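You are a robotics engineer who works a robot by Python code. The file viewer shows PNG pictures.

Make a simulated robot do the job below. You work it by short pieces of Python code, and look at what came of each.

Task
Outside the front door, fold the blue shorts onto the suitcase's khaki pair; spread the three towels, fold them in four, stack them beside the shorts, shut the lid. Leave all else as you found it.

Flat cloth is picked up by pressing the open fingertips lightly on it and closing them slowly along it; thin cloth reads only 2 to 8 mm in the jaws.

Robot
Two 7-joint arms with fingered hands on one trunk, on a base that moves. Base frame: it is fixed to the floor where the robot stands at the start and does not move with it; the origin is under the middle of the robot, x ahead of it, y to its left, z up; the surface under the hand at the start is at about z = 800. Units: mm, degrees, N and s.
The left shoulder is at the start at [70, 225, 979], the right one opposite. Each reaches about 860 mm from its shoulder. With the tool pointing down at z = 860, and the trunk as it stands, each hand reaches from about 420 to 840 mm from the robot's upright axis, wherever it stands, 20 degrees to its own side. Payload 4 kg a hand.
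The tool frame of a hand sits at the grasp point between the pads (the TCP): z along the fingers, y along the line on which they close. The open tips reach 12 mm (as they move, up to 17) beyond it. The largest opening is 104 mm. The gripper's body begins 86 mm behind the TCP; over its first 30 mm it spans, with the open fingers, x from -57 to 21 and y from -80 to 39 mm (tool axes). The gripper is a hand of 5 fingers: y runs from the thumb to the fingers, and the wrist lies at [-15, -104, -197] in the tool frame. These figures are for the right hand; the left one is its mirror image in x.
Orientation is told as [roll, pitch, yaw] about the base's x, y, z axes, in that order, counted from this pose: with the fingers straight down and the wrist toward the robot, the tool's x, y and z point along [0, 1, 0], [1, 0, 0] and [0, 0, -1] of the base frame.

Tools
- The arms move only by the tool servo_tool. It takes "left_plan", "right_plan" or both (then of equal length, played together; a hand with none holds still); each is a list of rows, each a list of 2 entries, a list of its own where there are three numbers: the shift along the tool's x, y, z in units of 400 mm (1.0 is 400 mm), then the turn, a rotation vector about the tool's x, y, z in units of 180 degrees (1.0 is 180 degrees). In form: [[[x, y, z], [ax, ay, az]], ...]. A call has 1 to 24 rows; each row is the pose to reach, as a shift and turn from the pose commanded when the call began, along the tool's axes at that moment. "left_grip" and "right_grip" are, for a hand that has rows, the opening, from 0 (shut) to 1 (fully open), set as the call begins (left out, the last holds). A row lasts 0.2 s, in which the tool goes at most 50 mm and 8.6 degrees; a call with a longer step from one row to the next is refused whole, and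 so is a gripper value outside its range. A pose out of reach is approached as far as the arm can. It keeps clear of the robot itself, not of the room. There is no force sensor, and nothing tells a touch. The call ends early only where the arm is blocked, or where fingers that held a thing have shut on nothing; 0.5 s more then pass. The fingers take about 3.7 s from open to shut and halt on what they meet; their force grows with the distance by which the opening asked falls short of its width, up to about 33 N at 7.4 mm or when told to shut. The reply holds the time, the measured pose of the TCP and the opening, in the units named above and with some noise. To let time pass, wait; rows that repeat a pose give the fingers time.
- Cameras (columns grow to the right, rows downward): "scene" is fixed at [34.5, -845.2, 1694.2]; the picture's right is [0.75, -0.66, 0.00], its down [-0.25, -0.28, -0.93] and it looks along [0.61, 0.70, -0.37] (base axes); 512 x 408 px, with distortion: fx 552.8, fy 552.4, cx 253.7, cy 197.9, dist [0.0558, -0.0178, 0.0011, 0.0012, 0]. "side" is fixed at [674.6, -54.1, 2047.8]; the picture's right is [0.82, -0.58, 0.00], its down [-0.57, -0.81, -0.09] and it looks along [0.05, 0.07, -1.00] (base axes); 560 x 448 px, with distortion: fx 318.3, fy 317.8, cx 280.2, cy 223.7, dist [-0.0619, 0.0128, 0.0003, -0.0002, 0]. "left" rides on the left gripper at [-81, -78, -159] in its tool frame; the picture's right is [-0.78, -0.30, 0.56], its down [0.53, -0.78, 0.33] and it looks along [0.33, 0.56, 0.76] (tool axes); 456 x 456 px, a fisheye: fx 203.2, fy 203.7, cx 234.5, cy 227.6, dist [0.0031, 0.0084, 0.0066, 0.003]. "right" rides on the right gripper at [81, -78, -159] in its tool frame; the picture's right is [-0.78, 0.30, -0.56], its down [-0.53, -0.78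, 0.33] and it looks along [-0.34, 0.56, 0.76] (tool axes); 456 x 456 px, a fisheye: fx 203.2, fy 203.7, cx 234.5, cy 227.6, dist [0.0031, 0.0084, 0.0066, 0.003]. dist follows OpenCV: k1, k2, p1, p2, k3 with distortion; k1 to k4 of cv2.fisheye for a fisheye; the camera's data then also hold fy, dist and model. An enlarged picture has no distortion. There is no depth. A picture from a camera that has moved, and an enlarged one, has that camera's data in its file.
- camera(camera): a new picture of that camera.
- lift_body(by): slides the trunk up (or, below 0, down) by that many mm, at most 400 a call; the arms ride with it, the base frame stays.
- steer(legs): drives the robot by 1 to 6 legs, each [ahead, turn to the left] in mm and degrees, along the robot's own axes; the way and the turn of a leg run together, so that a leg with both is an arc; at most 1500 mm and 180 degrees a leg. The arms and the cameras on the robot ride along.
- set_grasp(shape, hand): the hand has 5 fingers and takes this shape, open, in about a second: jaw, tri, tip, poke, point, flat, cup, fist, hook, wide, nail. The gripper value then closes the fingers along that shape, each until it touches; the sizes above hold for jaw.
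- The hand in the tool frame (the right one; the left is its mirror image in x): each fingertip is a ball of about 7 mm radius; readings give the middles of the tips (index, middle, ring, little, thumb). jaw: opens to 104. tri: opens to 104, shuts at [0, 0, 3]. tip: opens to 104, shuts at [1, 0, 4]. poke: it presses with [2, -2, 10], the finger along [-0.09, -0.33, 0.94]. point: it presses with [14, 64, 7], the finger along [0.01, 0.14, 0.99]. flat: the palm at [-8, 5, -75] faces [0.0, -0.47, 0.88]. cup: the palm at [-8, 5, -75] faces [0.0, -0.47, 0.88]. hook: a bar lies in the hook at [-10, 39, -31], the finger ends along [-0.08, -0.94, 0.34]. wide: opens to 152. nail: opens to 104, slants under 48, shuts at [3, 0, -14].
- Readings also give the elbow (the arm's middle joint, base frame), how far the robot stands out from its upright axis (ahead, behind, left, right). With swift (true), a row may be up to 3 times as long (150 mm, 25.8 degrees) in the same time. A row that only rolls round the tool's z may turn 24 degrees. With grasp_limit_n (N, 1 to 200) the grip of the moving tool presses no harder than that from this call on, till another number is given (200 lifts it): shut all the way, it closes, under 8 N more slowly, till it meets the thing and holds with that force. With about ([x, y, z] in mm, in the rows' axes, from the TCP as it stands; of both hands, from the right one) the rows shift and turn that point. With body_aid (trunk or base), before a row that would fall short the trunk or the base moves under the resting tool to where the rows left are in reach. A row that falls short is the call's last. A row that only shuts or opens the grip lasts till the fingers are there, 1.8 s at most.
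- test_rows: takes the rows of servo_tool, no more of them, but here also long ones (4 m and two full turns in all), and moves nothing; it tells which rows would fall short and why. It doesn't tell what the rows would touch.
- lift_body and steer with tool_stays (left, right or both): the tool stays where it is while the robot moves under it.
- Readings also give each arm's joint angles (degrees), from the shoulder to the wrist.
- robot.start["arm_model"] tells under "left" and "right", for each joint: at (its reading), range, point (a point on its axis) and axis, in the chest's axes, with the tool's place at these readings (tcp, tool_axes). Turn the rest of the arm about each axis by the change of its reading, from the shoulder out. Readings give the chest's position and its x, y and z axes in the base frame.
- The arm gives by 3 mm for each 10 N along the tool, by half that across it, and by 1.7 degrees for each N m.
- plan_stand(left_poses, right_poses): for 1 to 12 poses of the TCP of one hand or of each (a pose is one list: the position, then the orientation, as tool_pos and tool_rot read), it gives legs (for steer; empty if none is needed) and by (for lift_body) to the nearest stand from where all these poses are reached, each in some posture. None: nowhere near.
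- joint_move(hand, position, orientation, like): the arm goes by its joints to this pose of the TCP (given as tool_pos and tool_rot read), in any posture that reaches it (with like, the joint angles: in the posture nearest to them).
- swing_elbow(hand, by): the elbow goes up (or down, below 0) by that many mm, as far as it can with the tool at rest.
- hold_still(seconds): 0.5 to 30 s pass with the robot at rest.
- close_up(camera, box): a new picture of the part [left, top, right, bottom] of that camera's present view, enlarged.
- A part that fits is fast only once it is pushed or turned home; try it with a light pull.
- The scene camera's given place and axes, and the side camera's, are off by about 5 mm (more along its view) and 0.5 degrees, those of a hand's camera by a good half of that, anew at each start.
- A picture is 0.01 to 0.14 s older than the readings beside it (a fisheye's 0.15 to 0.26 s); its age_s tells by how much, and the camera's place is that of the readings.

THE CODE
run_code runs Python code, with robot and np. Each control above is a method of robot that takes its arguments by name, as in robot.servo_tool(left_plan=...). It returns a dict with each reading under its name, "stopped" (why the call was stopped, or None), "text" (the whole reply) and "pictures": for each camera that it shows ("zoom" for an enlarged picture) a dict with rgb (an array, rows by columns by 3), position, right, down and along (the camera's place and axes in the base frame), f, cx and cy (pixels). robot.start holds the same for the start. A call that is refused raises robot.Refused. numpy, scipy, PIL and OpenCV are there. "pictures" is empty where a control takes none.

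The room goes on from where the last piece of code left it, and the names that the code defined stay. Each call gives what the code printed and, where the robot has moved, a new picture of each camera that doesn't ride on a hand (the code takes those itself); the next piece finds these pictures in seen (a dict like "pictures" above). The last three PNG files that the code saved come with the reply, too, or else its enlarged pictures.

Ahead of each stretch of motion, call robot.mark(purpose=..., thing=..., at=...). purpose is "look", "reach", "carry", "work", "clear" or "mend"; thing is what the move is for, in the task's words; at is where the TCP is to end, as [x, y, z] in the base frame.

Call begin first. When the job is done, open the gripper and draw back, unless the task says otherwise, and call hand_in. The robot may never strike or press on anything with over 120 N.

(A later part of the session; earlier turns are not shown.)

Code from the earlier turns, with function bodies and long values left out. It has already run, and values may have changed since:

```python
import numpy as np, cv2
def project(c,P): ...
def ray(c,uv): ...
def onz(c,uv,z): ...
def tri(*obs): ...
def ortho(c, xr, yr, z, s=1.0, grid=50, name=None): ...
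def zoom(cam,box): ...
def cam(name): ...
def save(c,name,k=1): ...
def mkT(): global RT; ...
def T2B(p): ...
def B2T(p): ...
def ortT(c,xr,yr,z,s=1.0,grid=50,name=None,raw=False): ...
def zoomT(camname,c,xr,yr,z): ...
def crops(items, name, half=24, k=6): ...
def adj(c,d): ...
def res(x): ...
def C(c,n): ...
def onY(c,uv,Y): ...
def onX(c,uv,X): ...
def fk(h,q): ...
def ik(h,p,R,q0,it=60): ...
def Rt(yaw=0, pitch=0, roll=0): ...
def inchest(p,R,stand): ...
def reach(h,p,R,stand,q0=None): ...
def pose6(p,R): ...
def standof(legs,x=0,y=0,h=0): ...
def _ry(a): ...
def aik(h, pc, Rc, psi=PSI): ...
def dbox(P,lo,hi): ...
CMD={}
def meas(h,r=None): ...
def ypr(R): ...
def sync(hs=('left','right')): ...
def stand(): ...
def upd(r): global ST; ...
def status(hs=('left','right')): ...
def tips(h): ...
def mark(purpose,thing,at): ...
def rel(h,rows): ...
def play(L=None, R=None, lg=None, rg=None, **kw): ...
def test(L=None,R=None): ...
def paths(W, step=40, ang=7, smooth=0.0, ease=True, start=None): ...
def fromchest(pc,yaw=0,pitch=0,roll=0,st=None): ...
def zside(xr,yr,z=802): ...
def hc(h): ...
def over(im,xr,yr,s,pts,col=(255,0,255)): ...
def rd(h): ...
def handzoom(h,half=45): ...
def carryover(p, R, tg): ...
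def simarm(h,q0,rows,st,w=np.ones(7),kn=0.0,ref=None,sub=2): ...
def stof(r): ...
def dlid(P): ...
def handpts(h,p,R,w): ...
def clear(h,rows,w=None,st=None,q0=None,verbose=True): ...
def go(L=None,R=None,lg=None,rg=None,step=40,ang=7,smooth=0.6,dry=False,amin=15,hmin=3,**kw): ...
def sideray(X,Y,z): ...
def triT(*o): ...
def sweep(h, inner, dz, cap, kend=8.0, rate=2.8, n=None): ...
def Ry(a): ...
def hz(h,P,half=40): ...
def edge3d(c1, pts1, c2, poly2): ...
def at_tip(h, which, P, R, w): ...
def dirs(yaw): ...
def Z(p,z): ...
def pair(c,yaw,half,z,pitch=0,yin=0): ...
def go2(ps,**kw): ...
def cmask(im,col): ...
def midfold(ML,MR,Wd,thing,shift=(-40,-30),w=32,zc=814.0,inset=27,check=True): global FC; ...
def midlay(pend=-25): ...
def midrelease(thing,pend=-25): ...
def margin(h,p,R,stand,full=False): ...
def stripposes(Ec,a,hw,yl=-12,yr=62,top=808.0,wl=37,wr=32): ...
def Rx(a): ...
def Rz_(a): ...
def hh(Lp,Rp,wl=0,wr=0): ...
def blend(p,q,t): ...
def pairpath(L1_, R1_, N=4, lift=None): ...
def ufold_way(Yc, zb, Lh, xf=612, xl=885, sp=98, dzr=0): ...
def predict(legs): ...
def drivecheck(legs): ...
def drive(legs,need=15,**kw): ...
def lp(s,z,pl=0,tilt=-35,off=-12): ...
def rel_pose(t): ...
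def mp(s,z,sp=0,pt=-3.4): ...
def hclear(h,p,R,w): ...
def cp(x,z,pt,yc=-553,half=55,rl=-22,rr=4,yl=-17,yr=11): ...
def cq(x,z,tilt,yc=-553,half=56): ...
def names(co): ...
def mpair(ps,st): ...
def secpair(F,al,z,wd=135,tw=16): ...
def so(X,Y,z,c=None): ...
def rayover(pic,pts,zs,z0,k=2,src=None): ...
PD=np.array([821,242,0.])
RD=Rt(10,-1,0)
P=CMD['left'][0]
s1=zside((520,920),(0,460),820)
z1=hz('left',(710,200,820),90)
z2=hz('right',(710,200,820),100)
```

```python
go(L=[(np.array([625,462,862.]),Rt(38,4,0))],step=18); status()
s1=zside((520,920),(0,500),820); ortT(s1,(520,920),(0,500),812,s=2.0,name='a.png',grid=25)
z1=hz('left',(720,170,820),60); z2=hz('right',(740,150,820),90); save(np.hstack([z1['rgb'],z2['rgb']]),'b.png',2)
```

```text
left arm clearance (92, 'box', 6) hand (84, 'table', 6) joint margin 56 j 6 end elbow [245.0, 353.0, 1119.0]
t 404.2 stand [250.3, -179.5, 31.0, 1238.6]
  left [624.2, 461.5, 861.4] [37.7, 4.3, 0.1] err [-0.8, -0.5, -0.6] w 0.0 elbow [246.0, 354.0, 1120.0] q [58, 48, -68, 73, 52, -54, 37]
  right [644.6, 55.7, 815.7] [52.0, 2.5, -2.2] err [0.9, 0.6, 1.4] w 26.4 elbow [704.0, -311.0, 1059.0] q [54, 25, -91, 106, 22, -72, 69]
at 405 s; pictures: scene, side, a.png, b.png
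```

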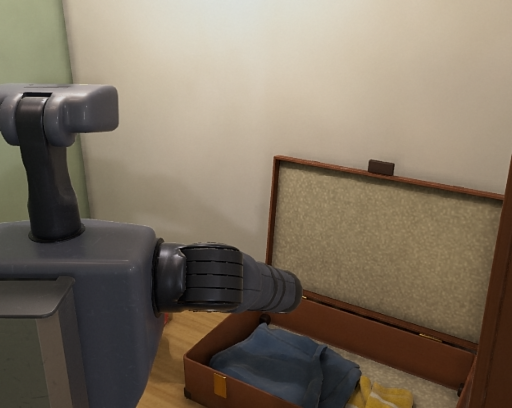

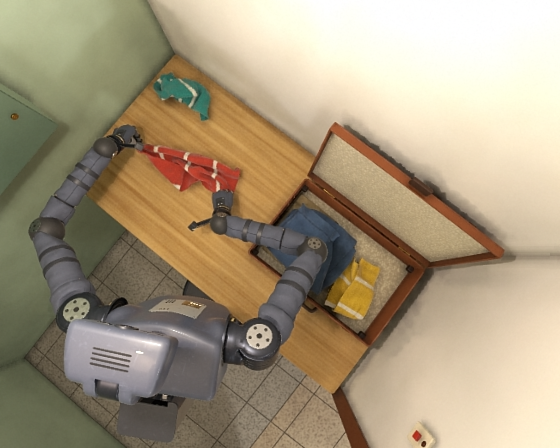

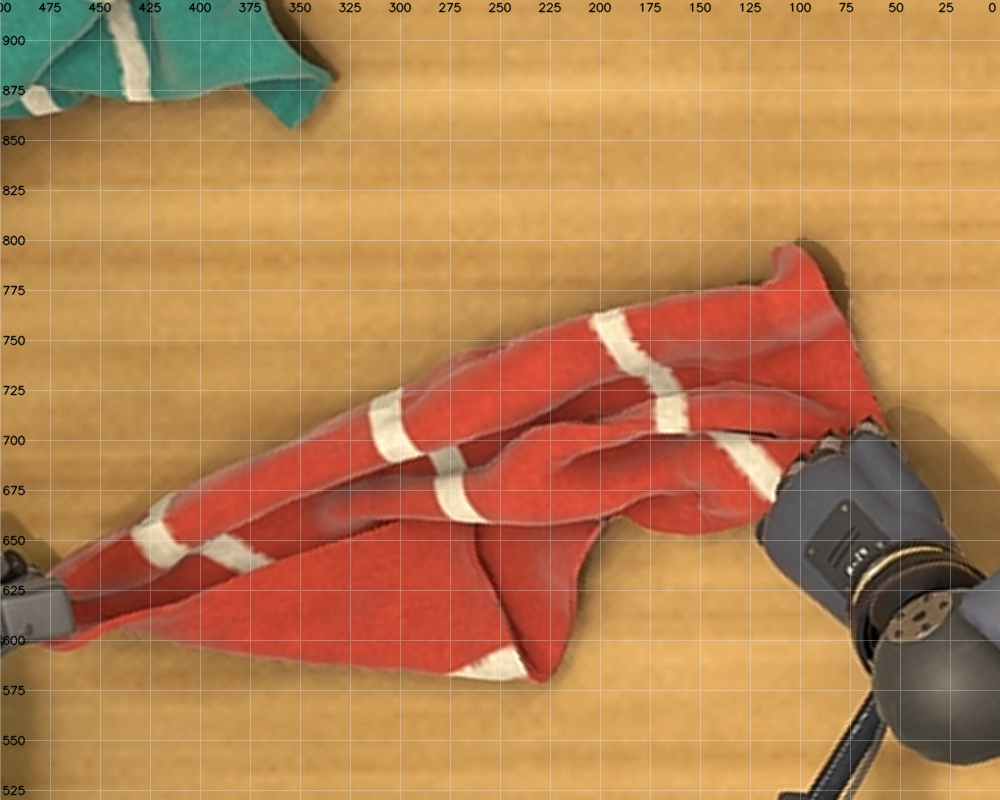

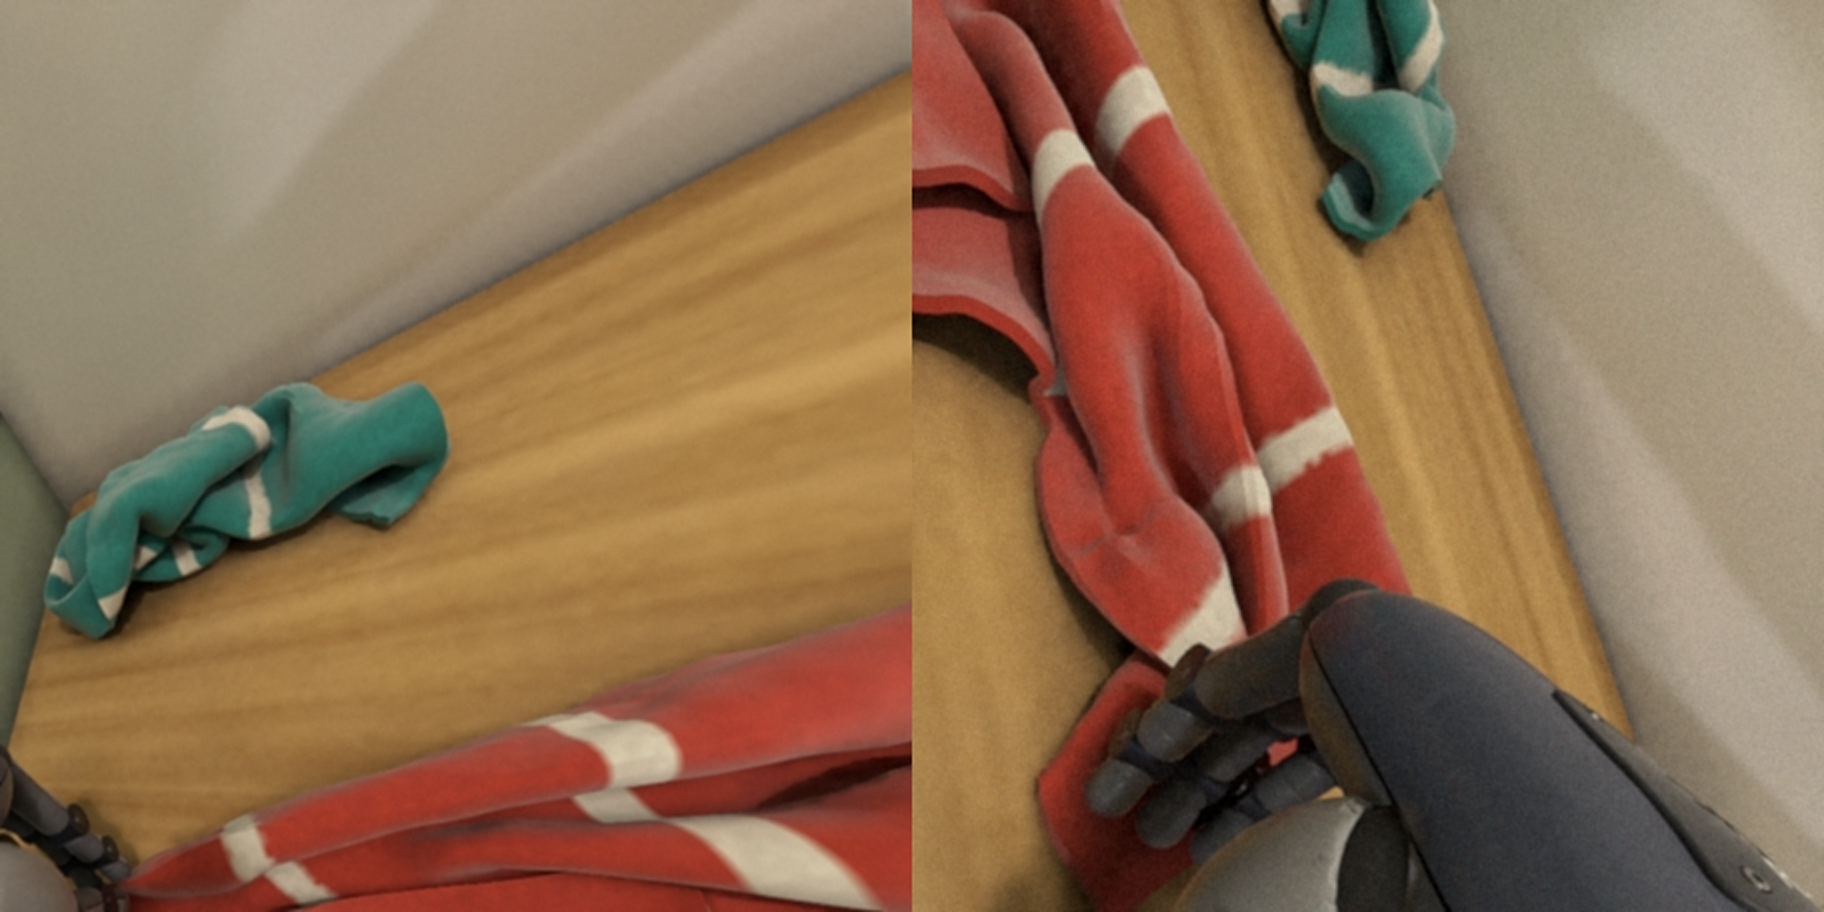

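```python
mark('reach','red towel',(765,110,815))
p,R_=CMD['right']
go(R=[(p+[0,0,22],R_),(np.array([690,40,890.]),Rt(35,-8,0)),(np.array([750,45,905.]),Rt(25,-12,0))],rg=34,step=[12,24,24]); status(('right',))
s1=zside((650,850),(20,260),810); ortT(s1,(650,850),(20,260),812,s=4,name='a.png',grid=25)
z2=hz('right',(770,120,810),80); save(z2,'b.png',2)
```

```text
right arm clearance (74, 'cleft', 0) hand (41, 'table', 0) joint margin 28 j 6 end elbow [715.0, -327.0, 1079.0]
t 406.8 stand [250.9, -179.0, 31.0, 1238.4]
  right [750.4, 45.2, 903.8] [25.1, -12.0, -0.1] err [0.4, 0.2, -1.2] w 34.1 elbow [717.0, -326.0, 1080.0] q [58, 29, -83, 110, 12, -87, 86]
at 407 s; pictures: scene, side, a.png, b.png
```

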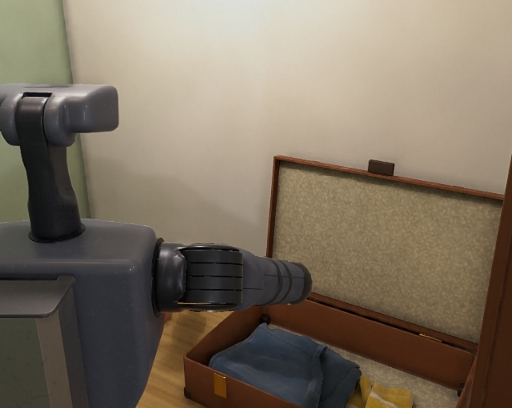

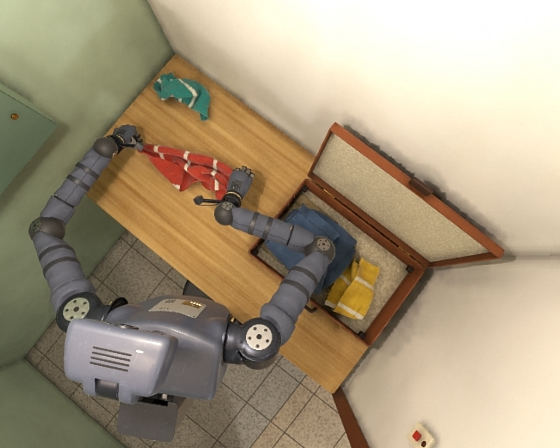

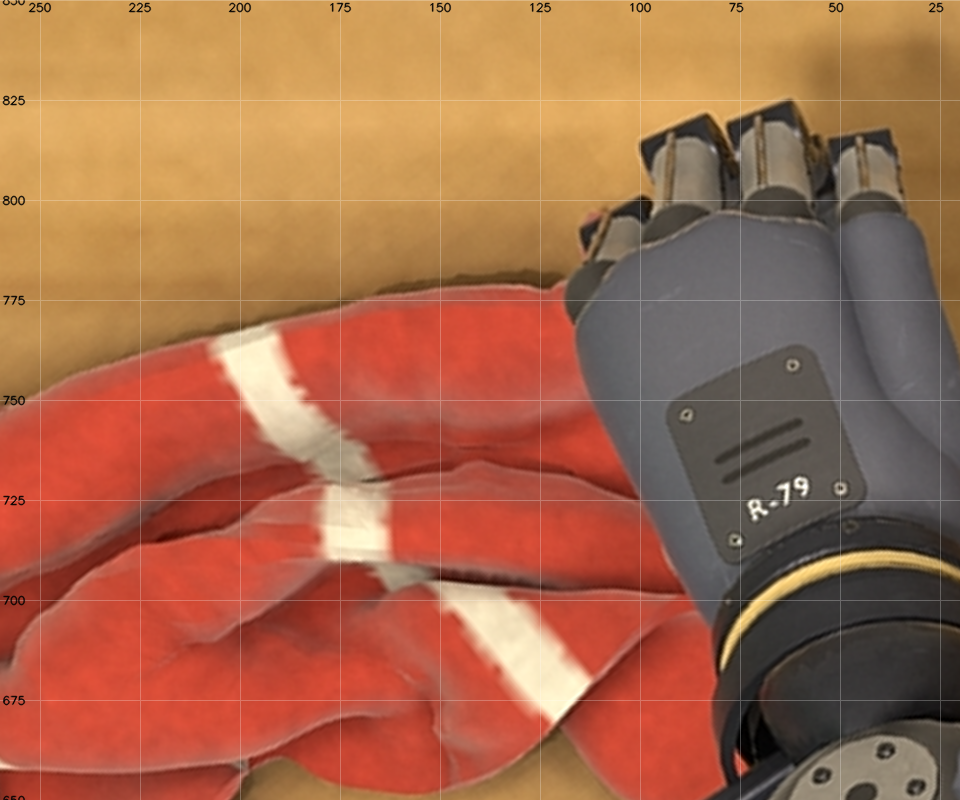

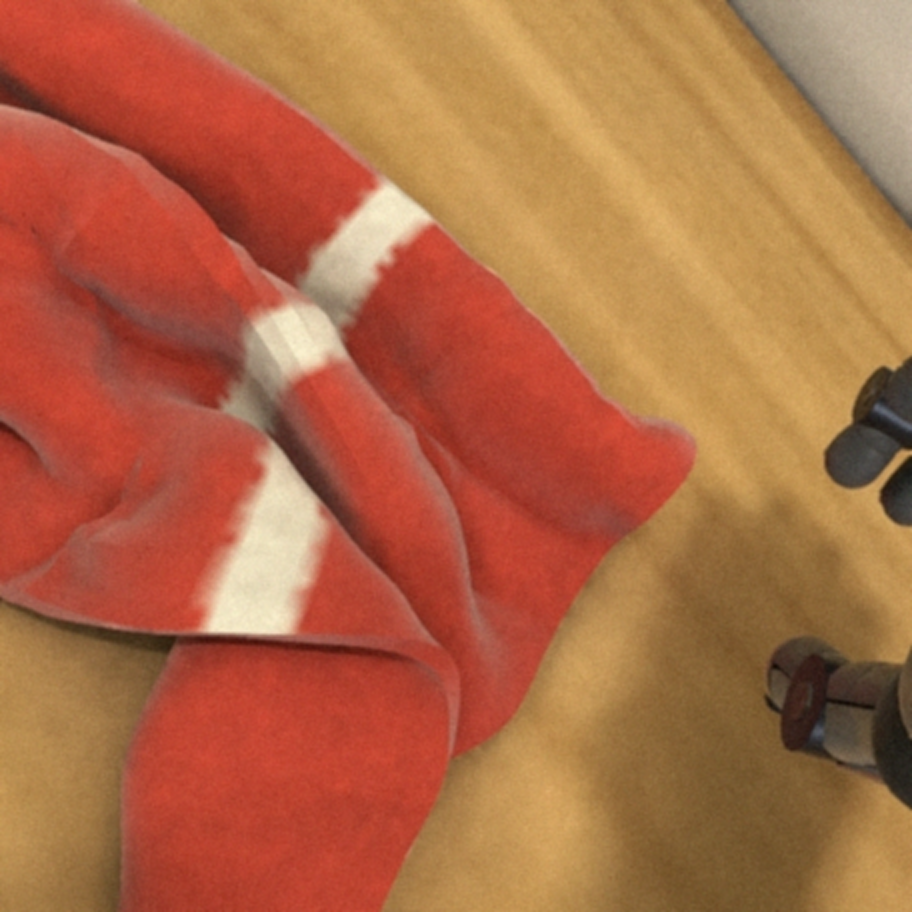

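```python
Rs=Rt(20,2,0); ws=60
Ps=at_tip('right','thumb',[740,108,809.5],Rs,ws); print(Ps)
go(R=[(Z(Ps+[-3,-8,0],865),Rt(21,-2,0)),(Z(Ps,840),Rs),(Ps,Rs)],rg=ws,step=[14,11,8]); print(rd('right')); print(tips('right').round(1))
z1=hz('left',Ps,30); z2=hz('right',Ps,60); save(np.hstack([z1['rgb'],z2['rgb']]),'b.png',2)
```

```text
[775.31539135 120.85375126 811.18944135]
right arm clearance (79, 'cleft', 12) hand (33, 'table', 12) joint margin 28 j 6 end elbow [685.0, -233.0, 1060.0]
r cmdz 811.2 err [0.5, 0.5, 1.3] rot [-0.5, 0.1, -0.0] w 58.0 tipz [4.0, 4.2, -0.4, -12.0, 1.5] tipy [36.9, 35.8, -37.2]
[[808.1 140.1 807.5]
 [813.2 123.  807.3]
 [819.3 107.6 811.9]
 [827.2  94.8 823.4]
 [740.9 108.5 812. ]]
at 410 s; pictures: scene, side, b.png
```

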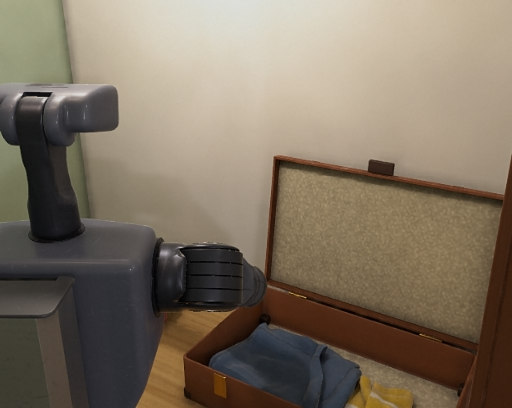

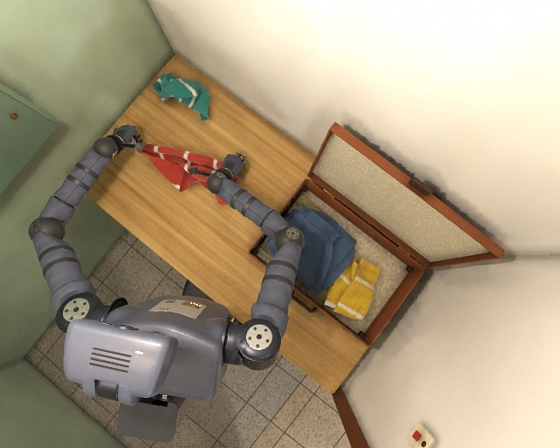

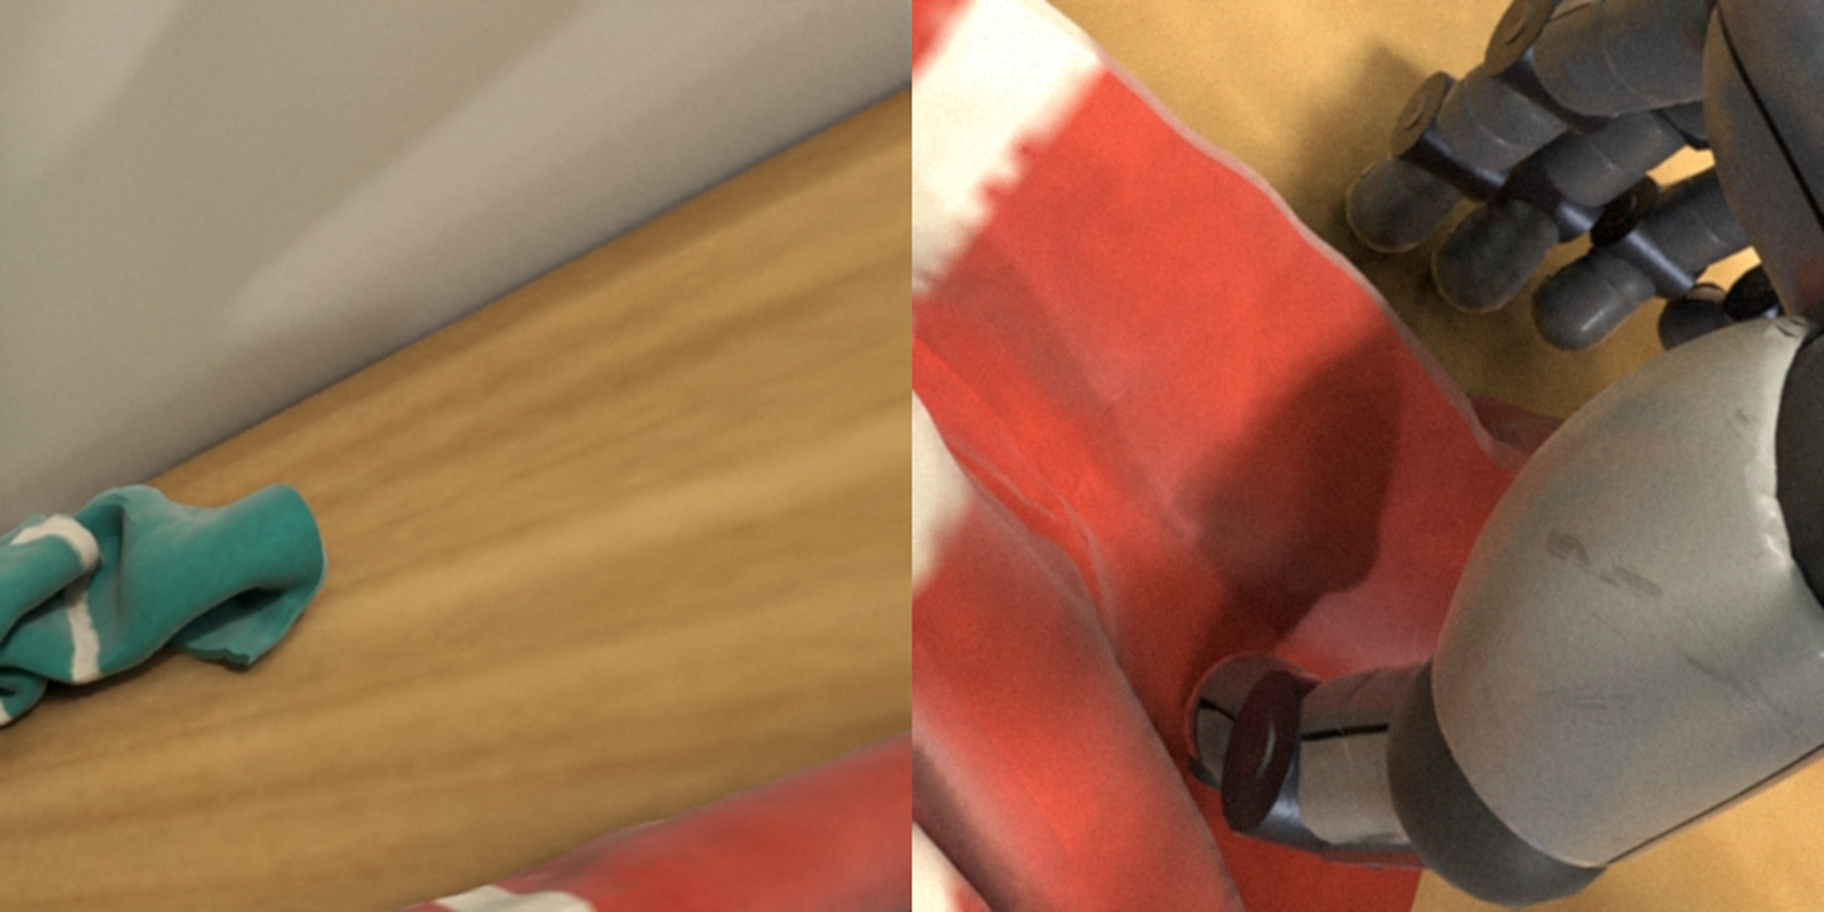

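```python
mark('work','red towel',(790,130,1090))
rows=sweep('right','thumb',4,8)
play(R=rows,rg=0); print(rd('right'))
p,R_=CMD['right']
go(R=[(p+[0,0,14],R_),(p+[0,4,55],Rt(22,3,0))],step=[7,14]); status()
P=CMD['right'][0]
z2=hz('right',P,70); save(z2,'b.png',2)
s1=zside((520,920),(0,500),820); ortT(s1,(520,920),(0,500),830,s=2.0,name='a.png',grid=25)
```

```text
r cmdz 811.3 err [1.8, 1.5, 1.9] rot [-0.4, 0.4, 0.1] w 0.0 tipz [4.5, 5.2, 0.7, -12.3, 4.1] tipy [6.5, 3.7, -14.1]
right arm clearance (82, 'cleft', 0) hand (34, 'table', 0) joint margin 31 j 6 end elbow [697.0, -243.0, 1073.0]
t 414.6 stand [250.9, -178.9, 31.0, 1239.1]
  left [625.1, 462.2, 861.0] [37.7, 4.4, 0.1] err [0.1, 0.2, -1.0] w 0.0 elbow [247.0, 354.0, 1120.0] q [58, 48, -68, 73, 52, -54, 36]
  right [748.9, 114.8, 865.4] [22.0, 3.0, 0.0] err [0.0, -0.4, -0.9] w 0.0 elbow [698.0, -244.0, 1074.0] q [59, 14, -78, 85, 26, -83, 79]
at 415 s; pictures: scene, side, b.png, a.png
```

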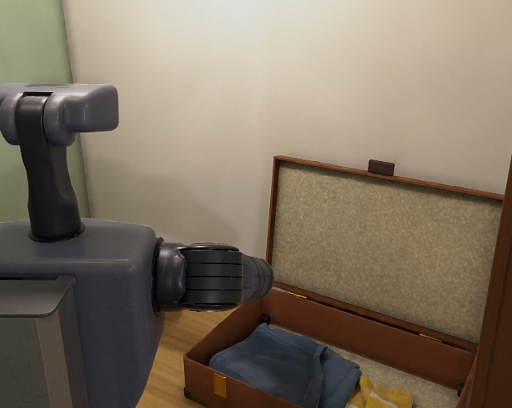

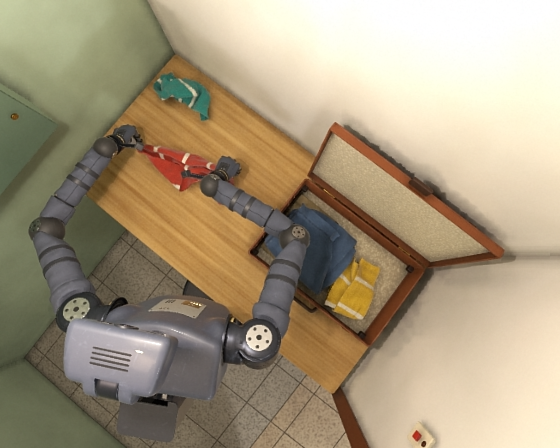

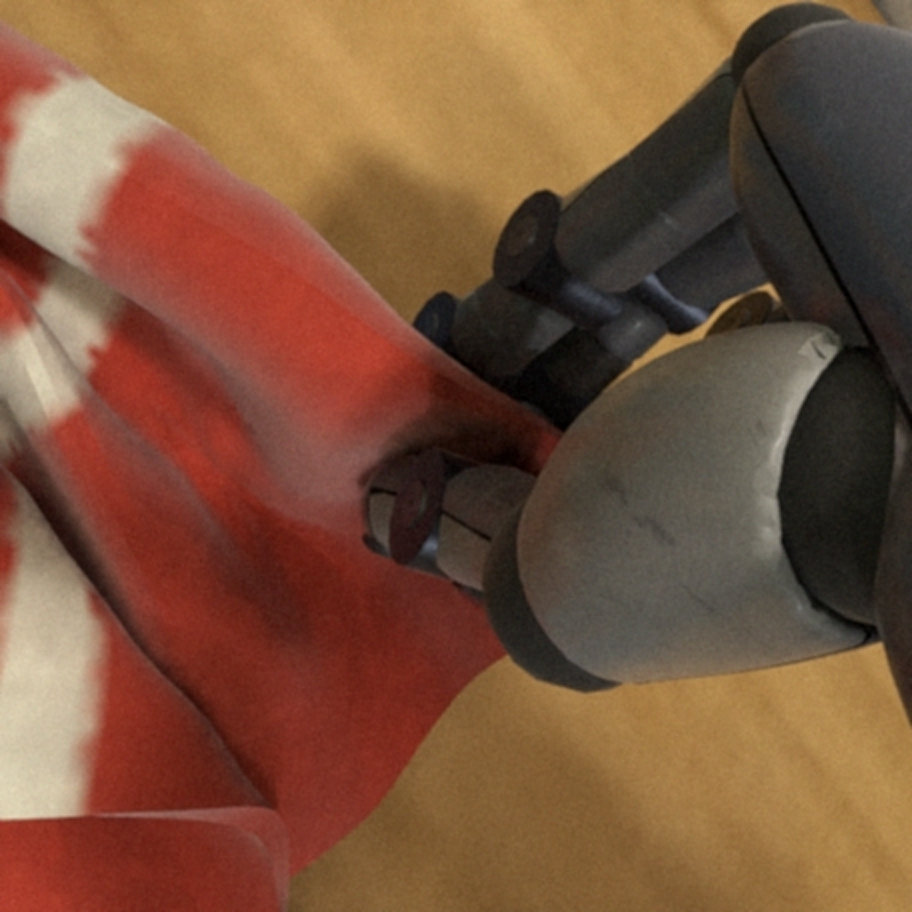

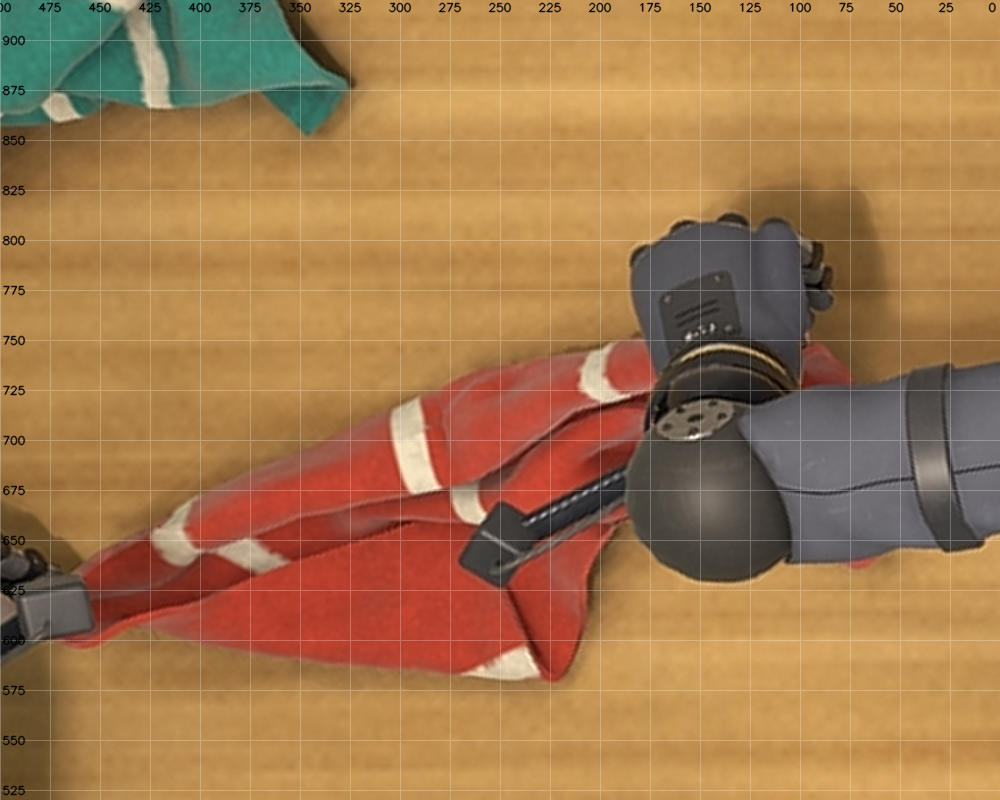

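```python
st=stand()
def spreadposes(Mc,nu,hw=135,half=187):
    n,e=dirs(nu); Mc=np.array([*Mc,0.])
    return [pair(Mc-(hw+15)*n,nu,half,1075,10),pair(Mc-(hw+5)*n,nu,half,1030,12),pair(Mc+(hw-37)*n,nu,half,820,5),pair(Mc,nu,half,815)]
for B in ((251,-179,31),(200,-200,36),(170,-186,38)):
  for Mc_,nu in (((650,230),35),((620,200),40),((610,180),50)):
    print(B,Mc_,nu,[(zc,[round(mpair([p],(*B,zc))) for p in spreadposes(Mc_,nu)]) for zc in (1240,1300,1360)])
for B in ((251,-179,31),(251,-179,42),(200,-200,36),(170,-186,38)):
  for F1,nu in (((560,120),72),((600,150),72),((600,150),80),((580,120),65)):
    n1,e1=dirs(nu); F1=np.array([*F1,0.])
    first=[pair(F1+150*n1,nu,187,950,-12),pair(F1+16*n1,nu,187,826,-18)]; sec=[secpair(F1,nu-90,816,150),secpair(F1,nu-90,1030,150)]
    print(B,F1[:2],nu,[(zc,round(mpair(first,(*B,zc))),round(mpair(sec,(*B,zc)))) for zc in (1240,1300,1360)])
```

```text
(251, -179, 31) (650, 230) 35 [(1240, [8, 10, 21, 32]), (1300, [7, 11, 17, 31]), (1360, [9, 15, 5, 26])]
(251, -179, 31) (620, 200) 40 [(1240, [-4, -2, 26, 31]), (1300, [-5, -1, 22, 32]), (1360, [-3, 3, 15, 31])]
(251, -179, 31) (610, 180) 50 [(1240, [-15, -13, 24, 23]), (1300, [-16, -11, 20, 31]), (1360, [-13, -6, 10, 31])]
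(200, -200, 36) (650, 230) 35 [(1240, [21, 24, 19, 34]), (1300, [20, 25, 7, 33]), (1360, [22, 28, -99, 29])]
(200, -200, 36) (620, 200) 40 [(1240, [8, 11, 28, 32]), (1300, [8, 12, 18, 33]), (1360, [9, 16, 3, 33])]
(200, -200, 36) (610, 180) 50 [(1240, [-1, 1, 24, 31]), (1300, [-2, 2, 12, 31]), (1360, [0, 6, -99, 31])]
(170, -186, 38) (650, 230) 35 [(1240, [22, 25, 8, 35]), (1300, [21, 26, -99, 36]), (1360, [23, 29, -99, 28])]
(170, -186, 38) (620, 200) 40 [(1240, [13, 15, 29, 32]), (1300, [12, 16, 16, 33]), (1360, [14, 20, 2, 33])]
(170, -186, 38) (610, 180) 50 [(1240, [4, 6, 22, 31]), (1300, [3, 7, 10, 31]), (1360, [5, 11, -99, 31])]
(251, -179, 31) [560. 120.] 72 [(1240, -7, 4), (1300, 10, 4), (1360, 12, 3)]
(251, -179, 31) [600. 150.] 72 [(1240, 1, 5), (1300, 16, 3), (1360, 13, -1)]
(251, -179, 31) [600. 150.] 80 [(1240, -1, 7), (1300, 10, 6), (1360, 2, 3)]
(251, -179, 31) [580. 120.] 65 [(1240, -3, 4), (1300, 9, 4), (1360, 9, 1)]
(251, -179, 42) [560. 120.] 72 [(1240, -5, 13), (1300, 12, 12), (1360, 12, 12)]
(251, -179, 42) [600. 150.] 72 [(1240, 8, 15), (1300, 15, 9), (1360, 19, -99)]
(251, -179, 42) [600. 150.] 80 [(1240, 4, 17), (1300, 13, 17), (1360, 23, 5)]
(251, -179, 42) [580. 120.] 65 [(1240, 2, 12), (1300, 9, 11), (1360, 9, -99)]
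(200, -200, 36) [560. 120.] 72 [(1240, 5, 12), (1300, 12, 11), (1360, 12, 2)]
(200, -200, 36) [600. 150.] 72 [(1240, 13, 9), (1300, 10, -99), (1360, 0, -99)]
(200, -200, 36) [600. 150.] 80 [(1240, 5, 13), (1300, -99, 8), (1360, -99, -99)]
(200, -200, 36) [580. 120.] 65 [(1240, 9, 11), (1300, 9, 1), (1360, 9, -99)]
(170, -186, 38) [560. 120.] 72 [(1240, 8, 18), (1300, 12, 8), (1360, 12, -99)]
(170, -186, 38) [600. 150.] 72 [(1240, 15, -99), (1300, 9, -99), (1360, -99, -99)]
(170, -186, 38) [600. 150.] 80 [(1240, 4, 11), (1300, -99, -99), (1360, -99, -99)]
(170, -186, 38) [580. 120.] 65 [(1240, 9, 2), (1300, 9, -99), (1360, 9, -99)]
at 415 s; pictures: none, as the robot has not moved
```

```python
NU=33; n,e=dirs(NU); Mc=np.array([655,235,0.]); HALF=186
upd(robot.lift_body(by=60)); sync()
c0=(CMD['left'][0]+CMD['right'][0])/2
p1=pair(c0-45*n,26,HALF,1020,6); p2=pair(Mc-150*n,NU,HALF+1,1095,10)
go2([p1,p2],step=24); status()
upd(robot.hold_still(seconds=0.6))
c=Z(Mc-150*n,960)
L=cam('left'); Rr=cam('right'); save(np.hstack([L['rgb'],Rr['rgb']]),'c.png',2)
s1=zside((380,800),(-100,420),950); save(s1,'a.png',2)
```

```text
left arm clearance (62, 'box', 1) hand (64, 'box', 4) joint margin 10 j 4 end elbow [58.0, 351.0, 1290.0]
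right arm clearance (174, 'cleft', 0) hand (156, 'table', 0) joint margin 3 j 6 end elbow [736.0, -295.0, 1188.0]
t 419.5 stand [250.9, -179.0, 31.0, 1299.3]
  left [427.2, 309.0, 1095.1] [33.0, 9.7, 0.3] err [-0.1, -1.1, 0.1] w 0.0 elbow [59.0, 350.0, 1290.0] q [61, 86, -59, 134, 69, -76, 51]
  right [630.4, -4.9, 1095.2] [32.8, 9.8, 0.1] err [-0.7, -1.4, 0.2] w 0.0 elbow [752.0, -308.0, 1251.0] q [80, 29, -78, 127, 59, -102, 90]
at 421 s; pictures: scene, side, c.png, a.png
```

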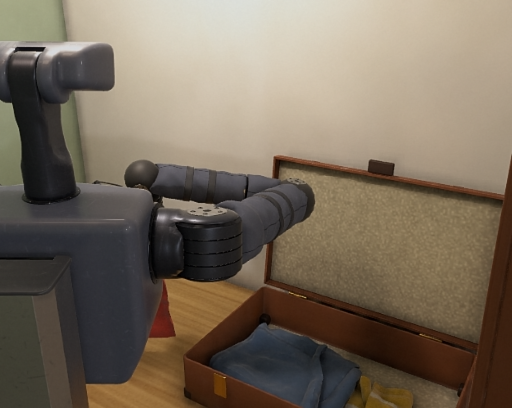

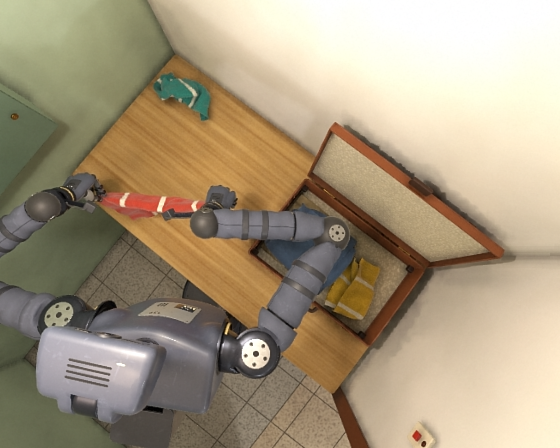

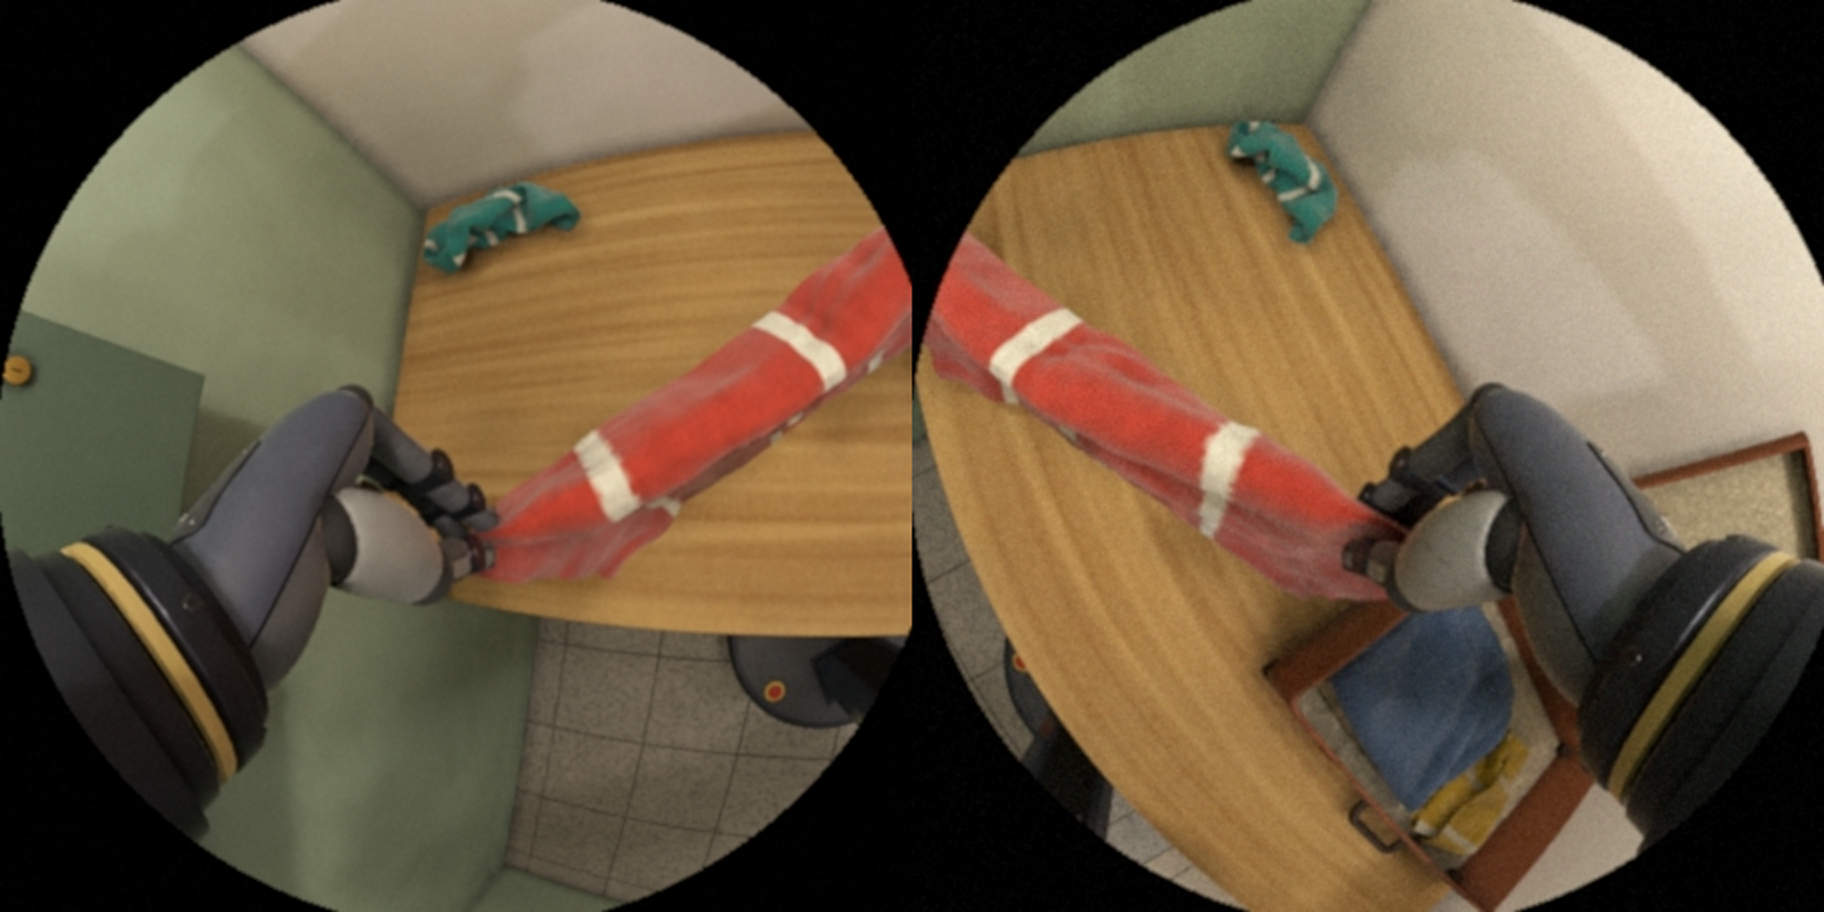

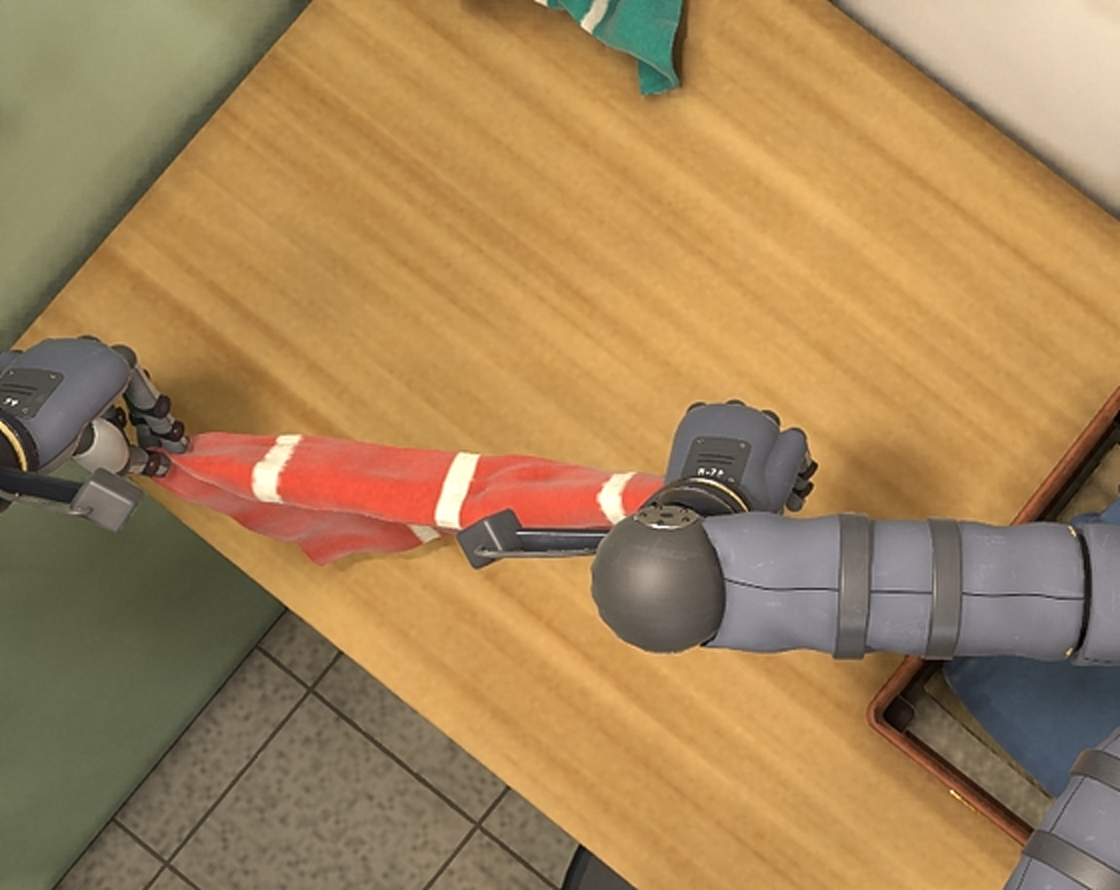

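```python
print('left bottom',triT((s1,(161,282)),(L,(306,289))))
s2=C(zoom('scene',[130,270,210,350]),'scene'); save(s2,'b.png',2)
o=B2T(s2['position']); print(o)
```

```text
left bottom (array([385.8, 281.1, 858.8]), array([1.8, 1.8]))
[-194.90968317 -820.30918374 1694.6680119 ]
at 423 s; pictures: b.png
```

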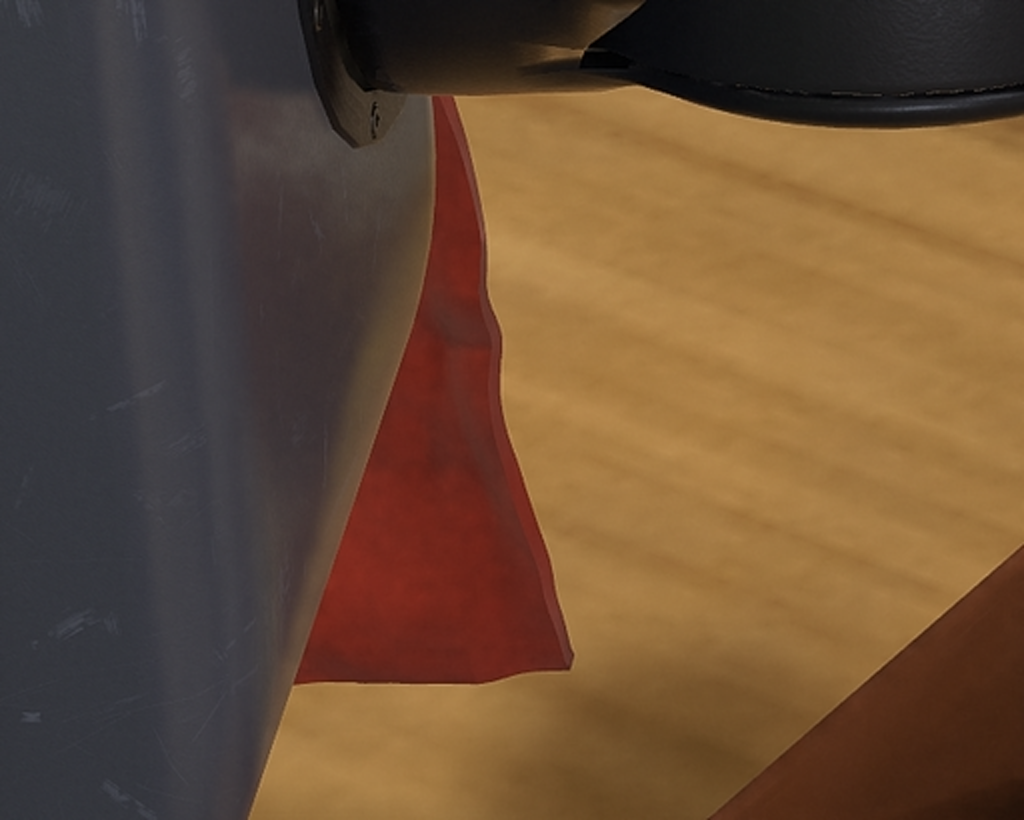

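```python
P_=lambda s,z,pt,hf=HALF+1: pair(Mc+s*n,NU,hf,z,pt)
path=[P_(-146,1046,10),P_(-116,1004,10),P_(0,908,10),P_(82,848,8),P_(112,824,4),P_(116,817,1)]
go2(path,step=[16,20,24,22,12,7],ang=5); print(rd('left')); print(rd('right'))
s1=zside((380,950),(-100,520),805); ortT(s1,(380,950),(-100,520),804,s=1.5,name='a.png')
```

```text
left arm clearance (102, 'box', 15) hand (40, 'table', 21) joint margin 10 j 4 end elbow [285.0, 322.0, 1135.0]
right arm clearance (131, 'cleft', 21) hand (40, 'table', 21) joint margin 14 j 6 end elbow [680.0, -193.0, 1141.0]
l cmdz 817.0 err [-0.2, 0.1, 1.5] rot [-0.3, -0.1, 0.1] w 0.0 tipz [5.6, 5.4, 0.2, -12.4, 3.7] tipy [4.2, 4.1, -9.8]
r cmdz 817.0 err [0.2, -0.3, 1.6] rot [-0.1, -0.2, -0.2] w 0.0 tipz [4.7, 5.2, 0.7, -12.3, 3.4] tipy [5.4, 3.7, -10.0]
at 428 s; pictures: scene, side, a.png
```

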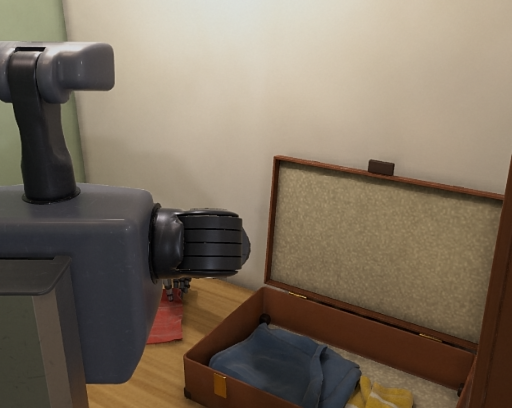

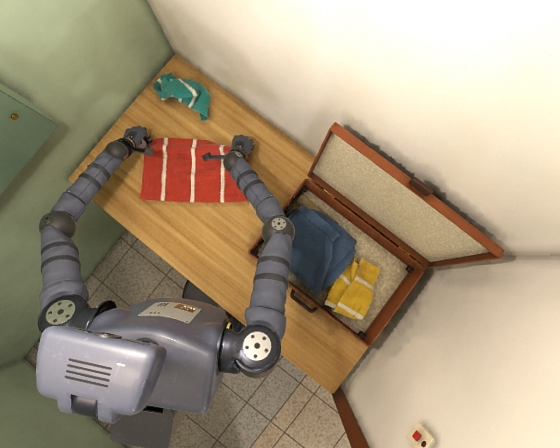

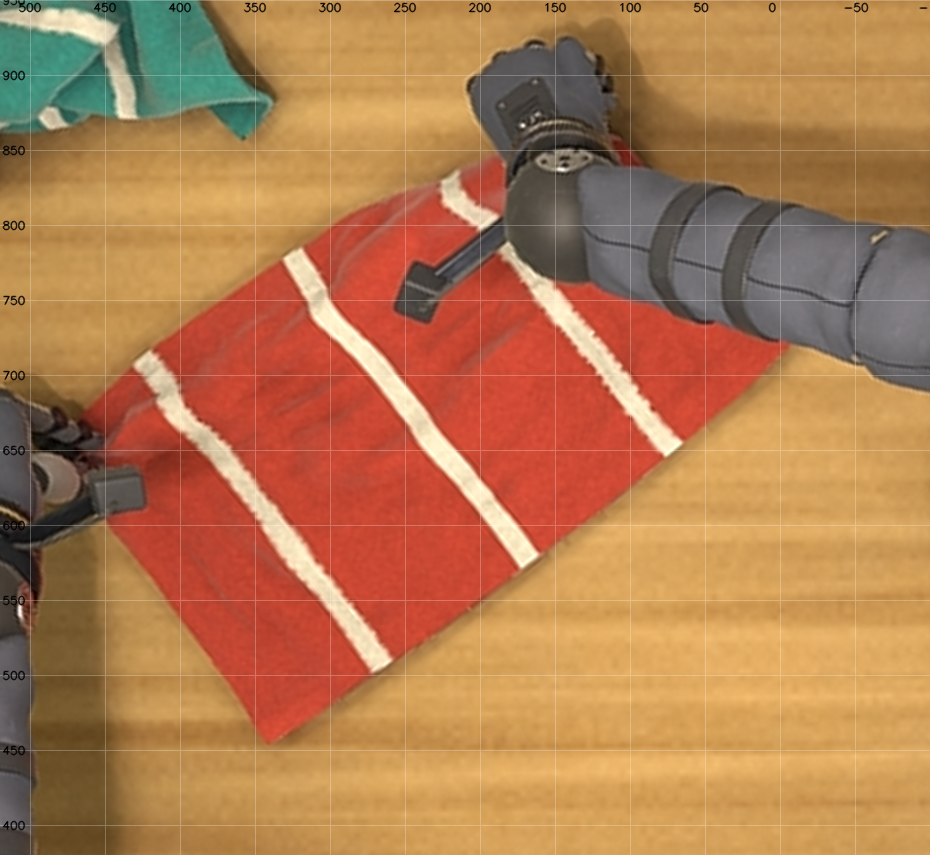

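```python
mark('clear','red towel',P_(60,890,0)[1][0])
rows=[P_(116+min(19,2.8*i),817.3+0.1*i,1) for i in range(1,8)]+[P_(141,822,1),P_(147,832,0)]
test([r[0] for r in rows],[r[1] for r in rows])
play([r[0] for r in rows],[r[1] for r in rows],lg=36,rg=36); print(rd('left')); print(rd('right'))
go2([P_(146,858,-2),P_(60,895,-6),P_(-20,895,-8,HALF+12)],step=[13,26,26],lg=32,rg=32)
s1=zside((380,950),(-100,520),805); ortT(s1,(380,950),(-100,520),804,s=1.5,name='a.png')
L=cam('left'); Rr=cam('right'); save(np.hstack([L['rgb'],Rr['rgb']]),'c.png',2)
```

```text
every row is in reach
left fingertips at the last pose, as now bent (base frame): [[528.0, 639.0, 828.0], [514.0, 650.0, 828.0], [499.0, 658.0, 833.0], [488.0, 669.0, 845.0], [513.0, 633.0, 829.0]]
right fingertips at the last pose, as now bent (base frame): [[801.0, 403.0, 829.0], [813.0, 390.0, 829.0], [824.0, 376.0, 833.0], [835.0, 368.0, 846.0], [796.0, 388.0, 831.0]]
l cmdz 832.0 err [0.0, 0.3, 0.9] rot [-0.0, 0.3, 0.1] w 34.7 tipz [4.4, 4.2, -0.1, -11.5, 2.9] tipy [25.2, 25.3, -25.3]
r cmdz 832.0 err [0.2, 0.4, 1.9] rot [-0.1, -0.2, -0.2] w 36.9 tipz [4.3, 4.3, 0.7, -12.0, 3.0] tipy [24.9, 24.9, -25.9]
left arm clearance (99, 'box', 2) hand (61, 'table', 0) joint margin 39 j 4 end elbow [123.0, 353.0, 1188.0]
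right arm clearance (134, 'cleft', 9) hand (61, 'table', 0) joint margin 24 j 2 end elbow [720.0, -318.0, 1148.0]
at 433 s; pictures: scene, side, a.png, c.png
```

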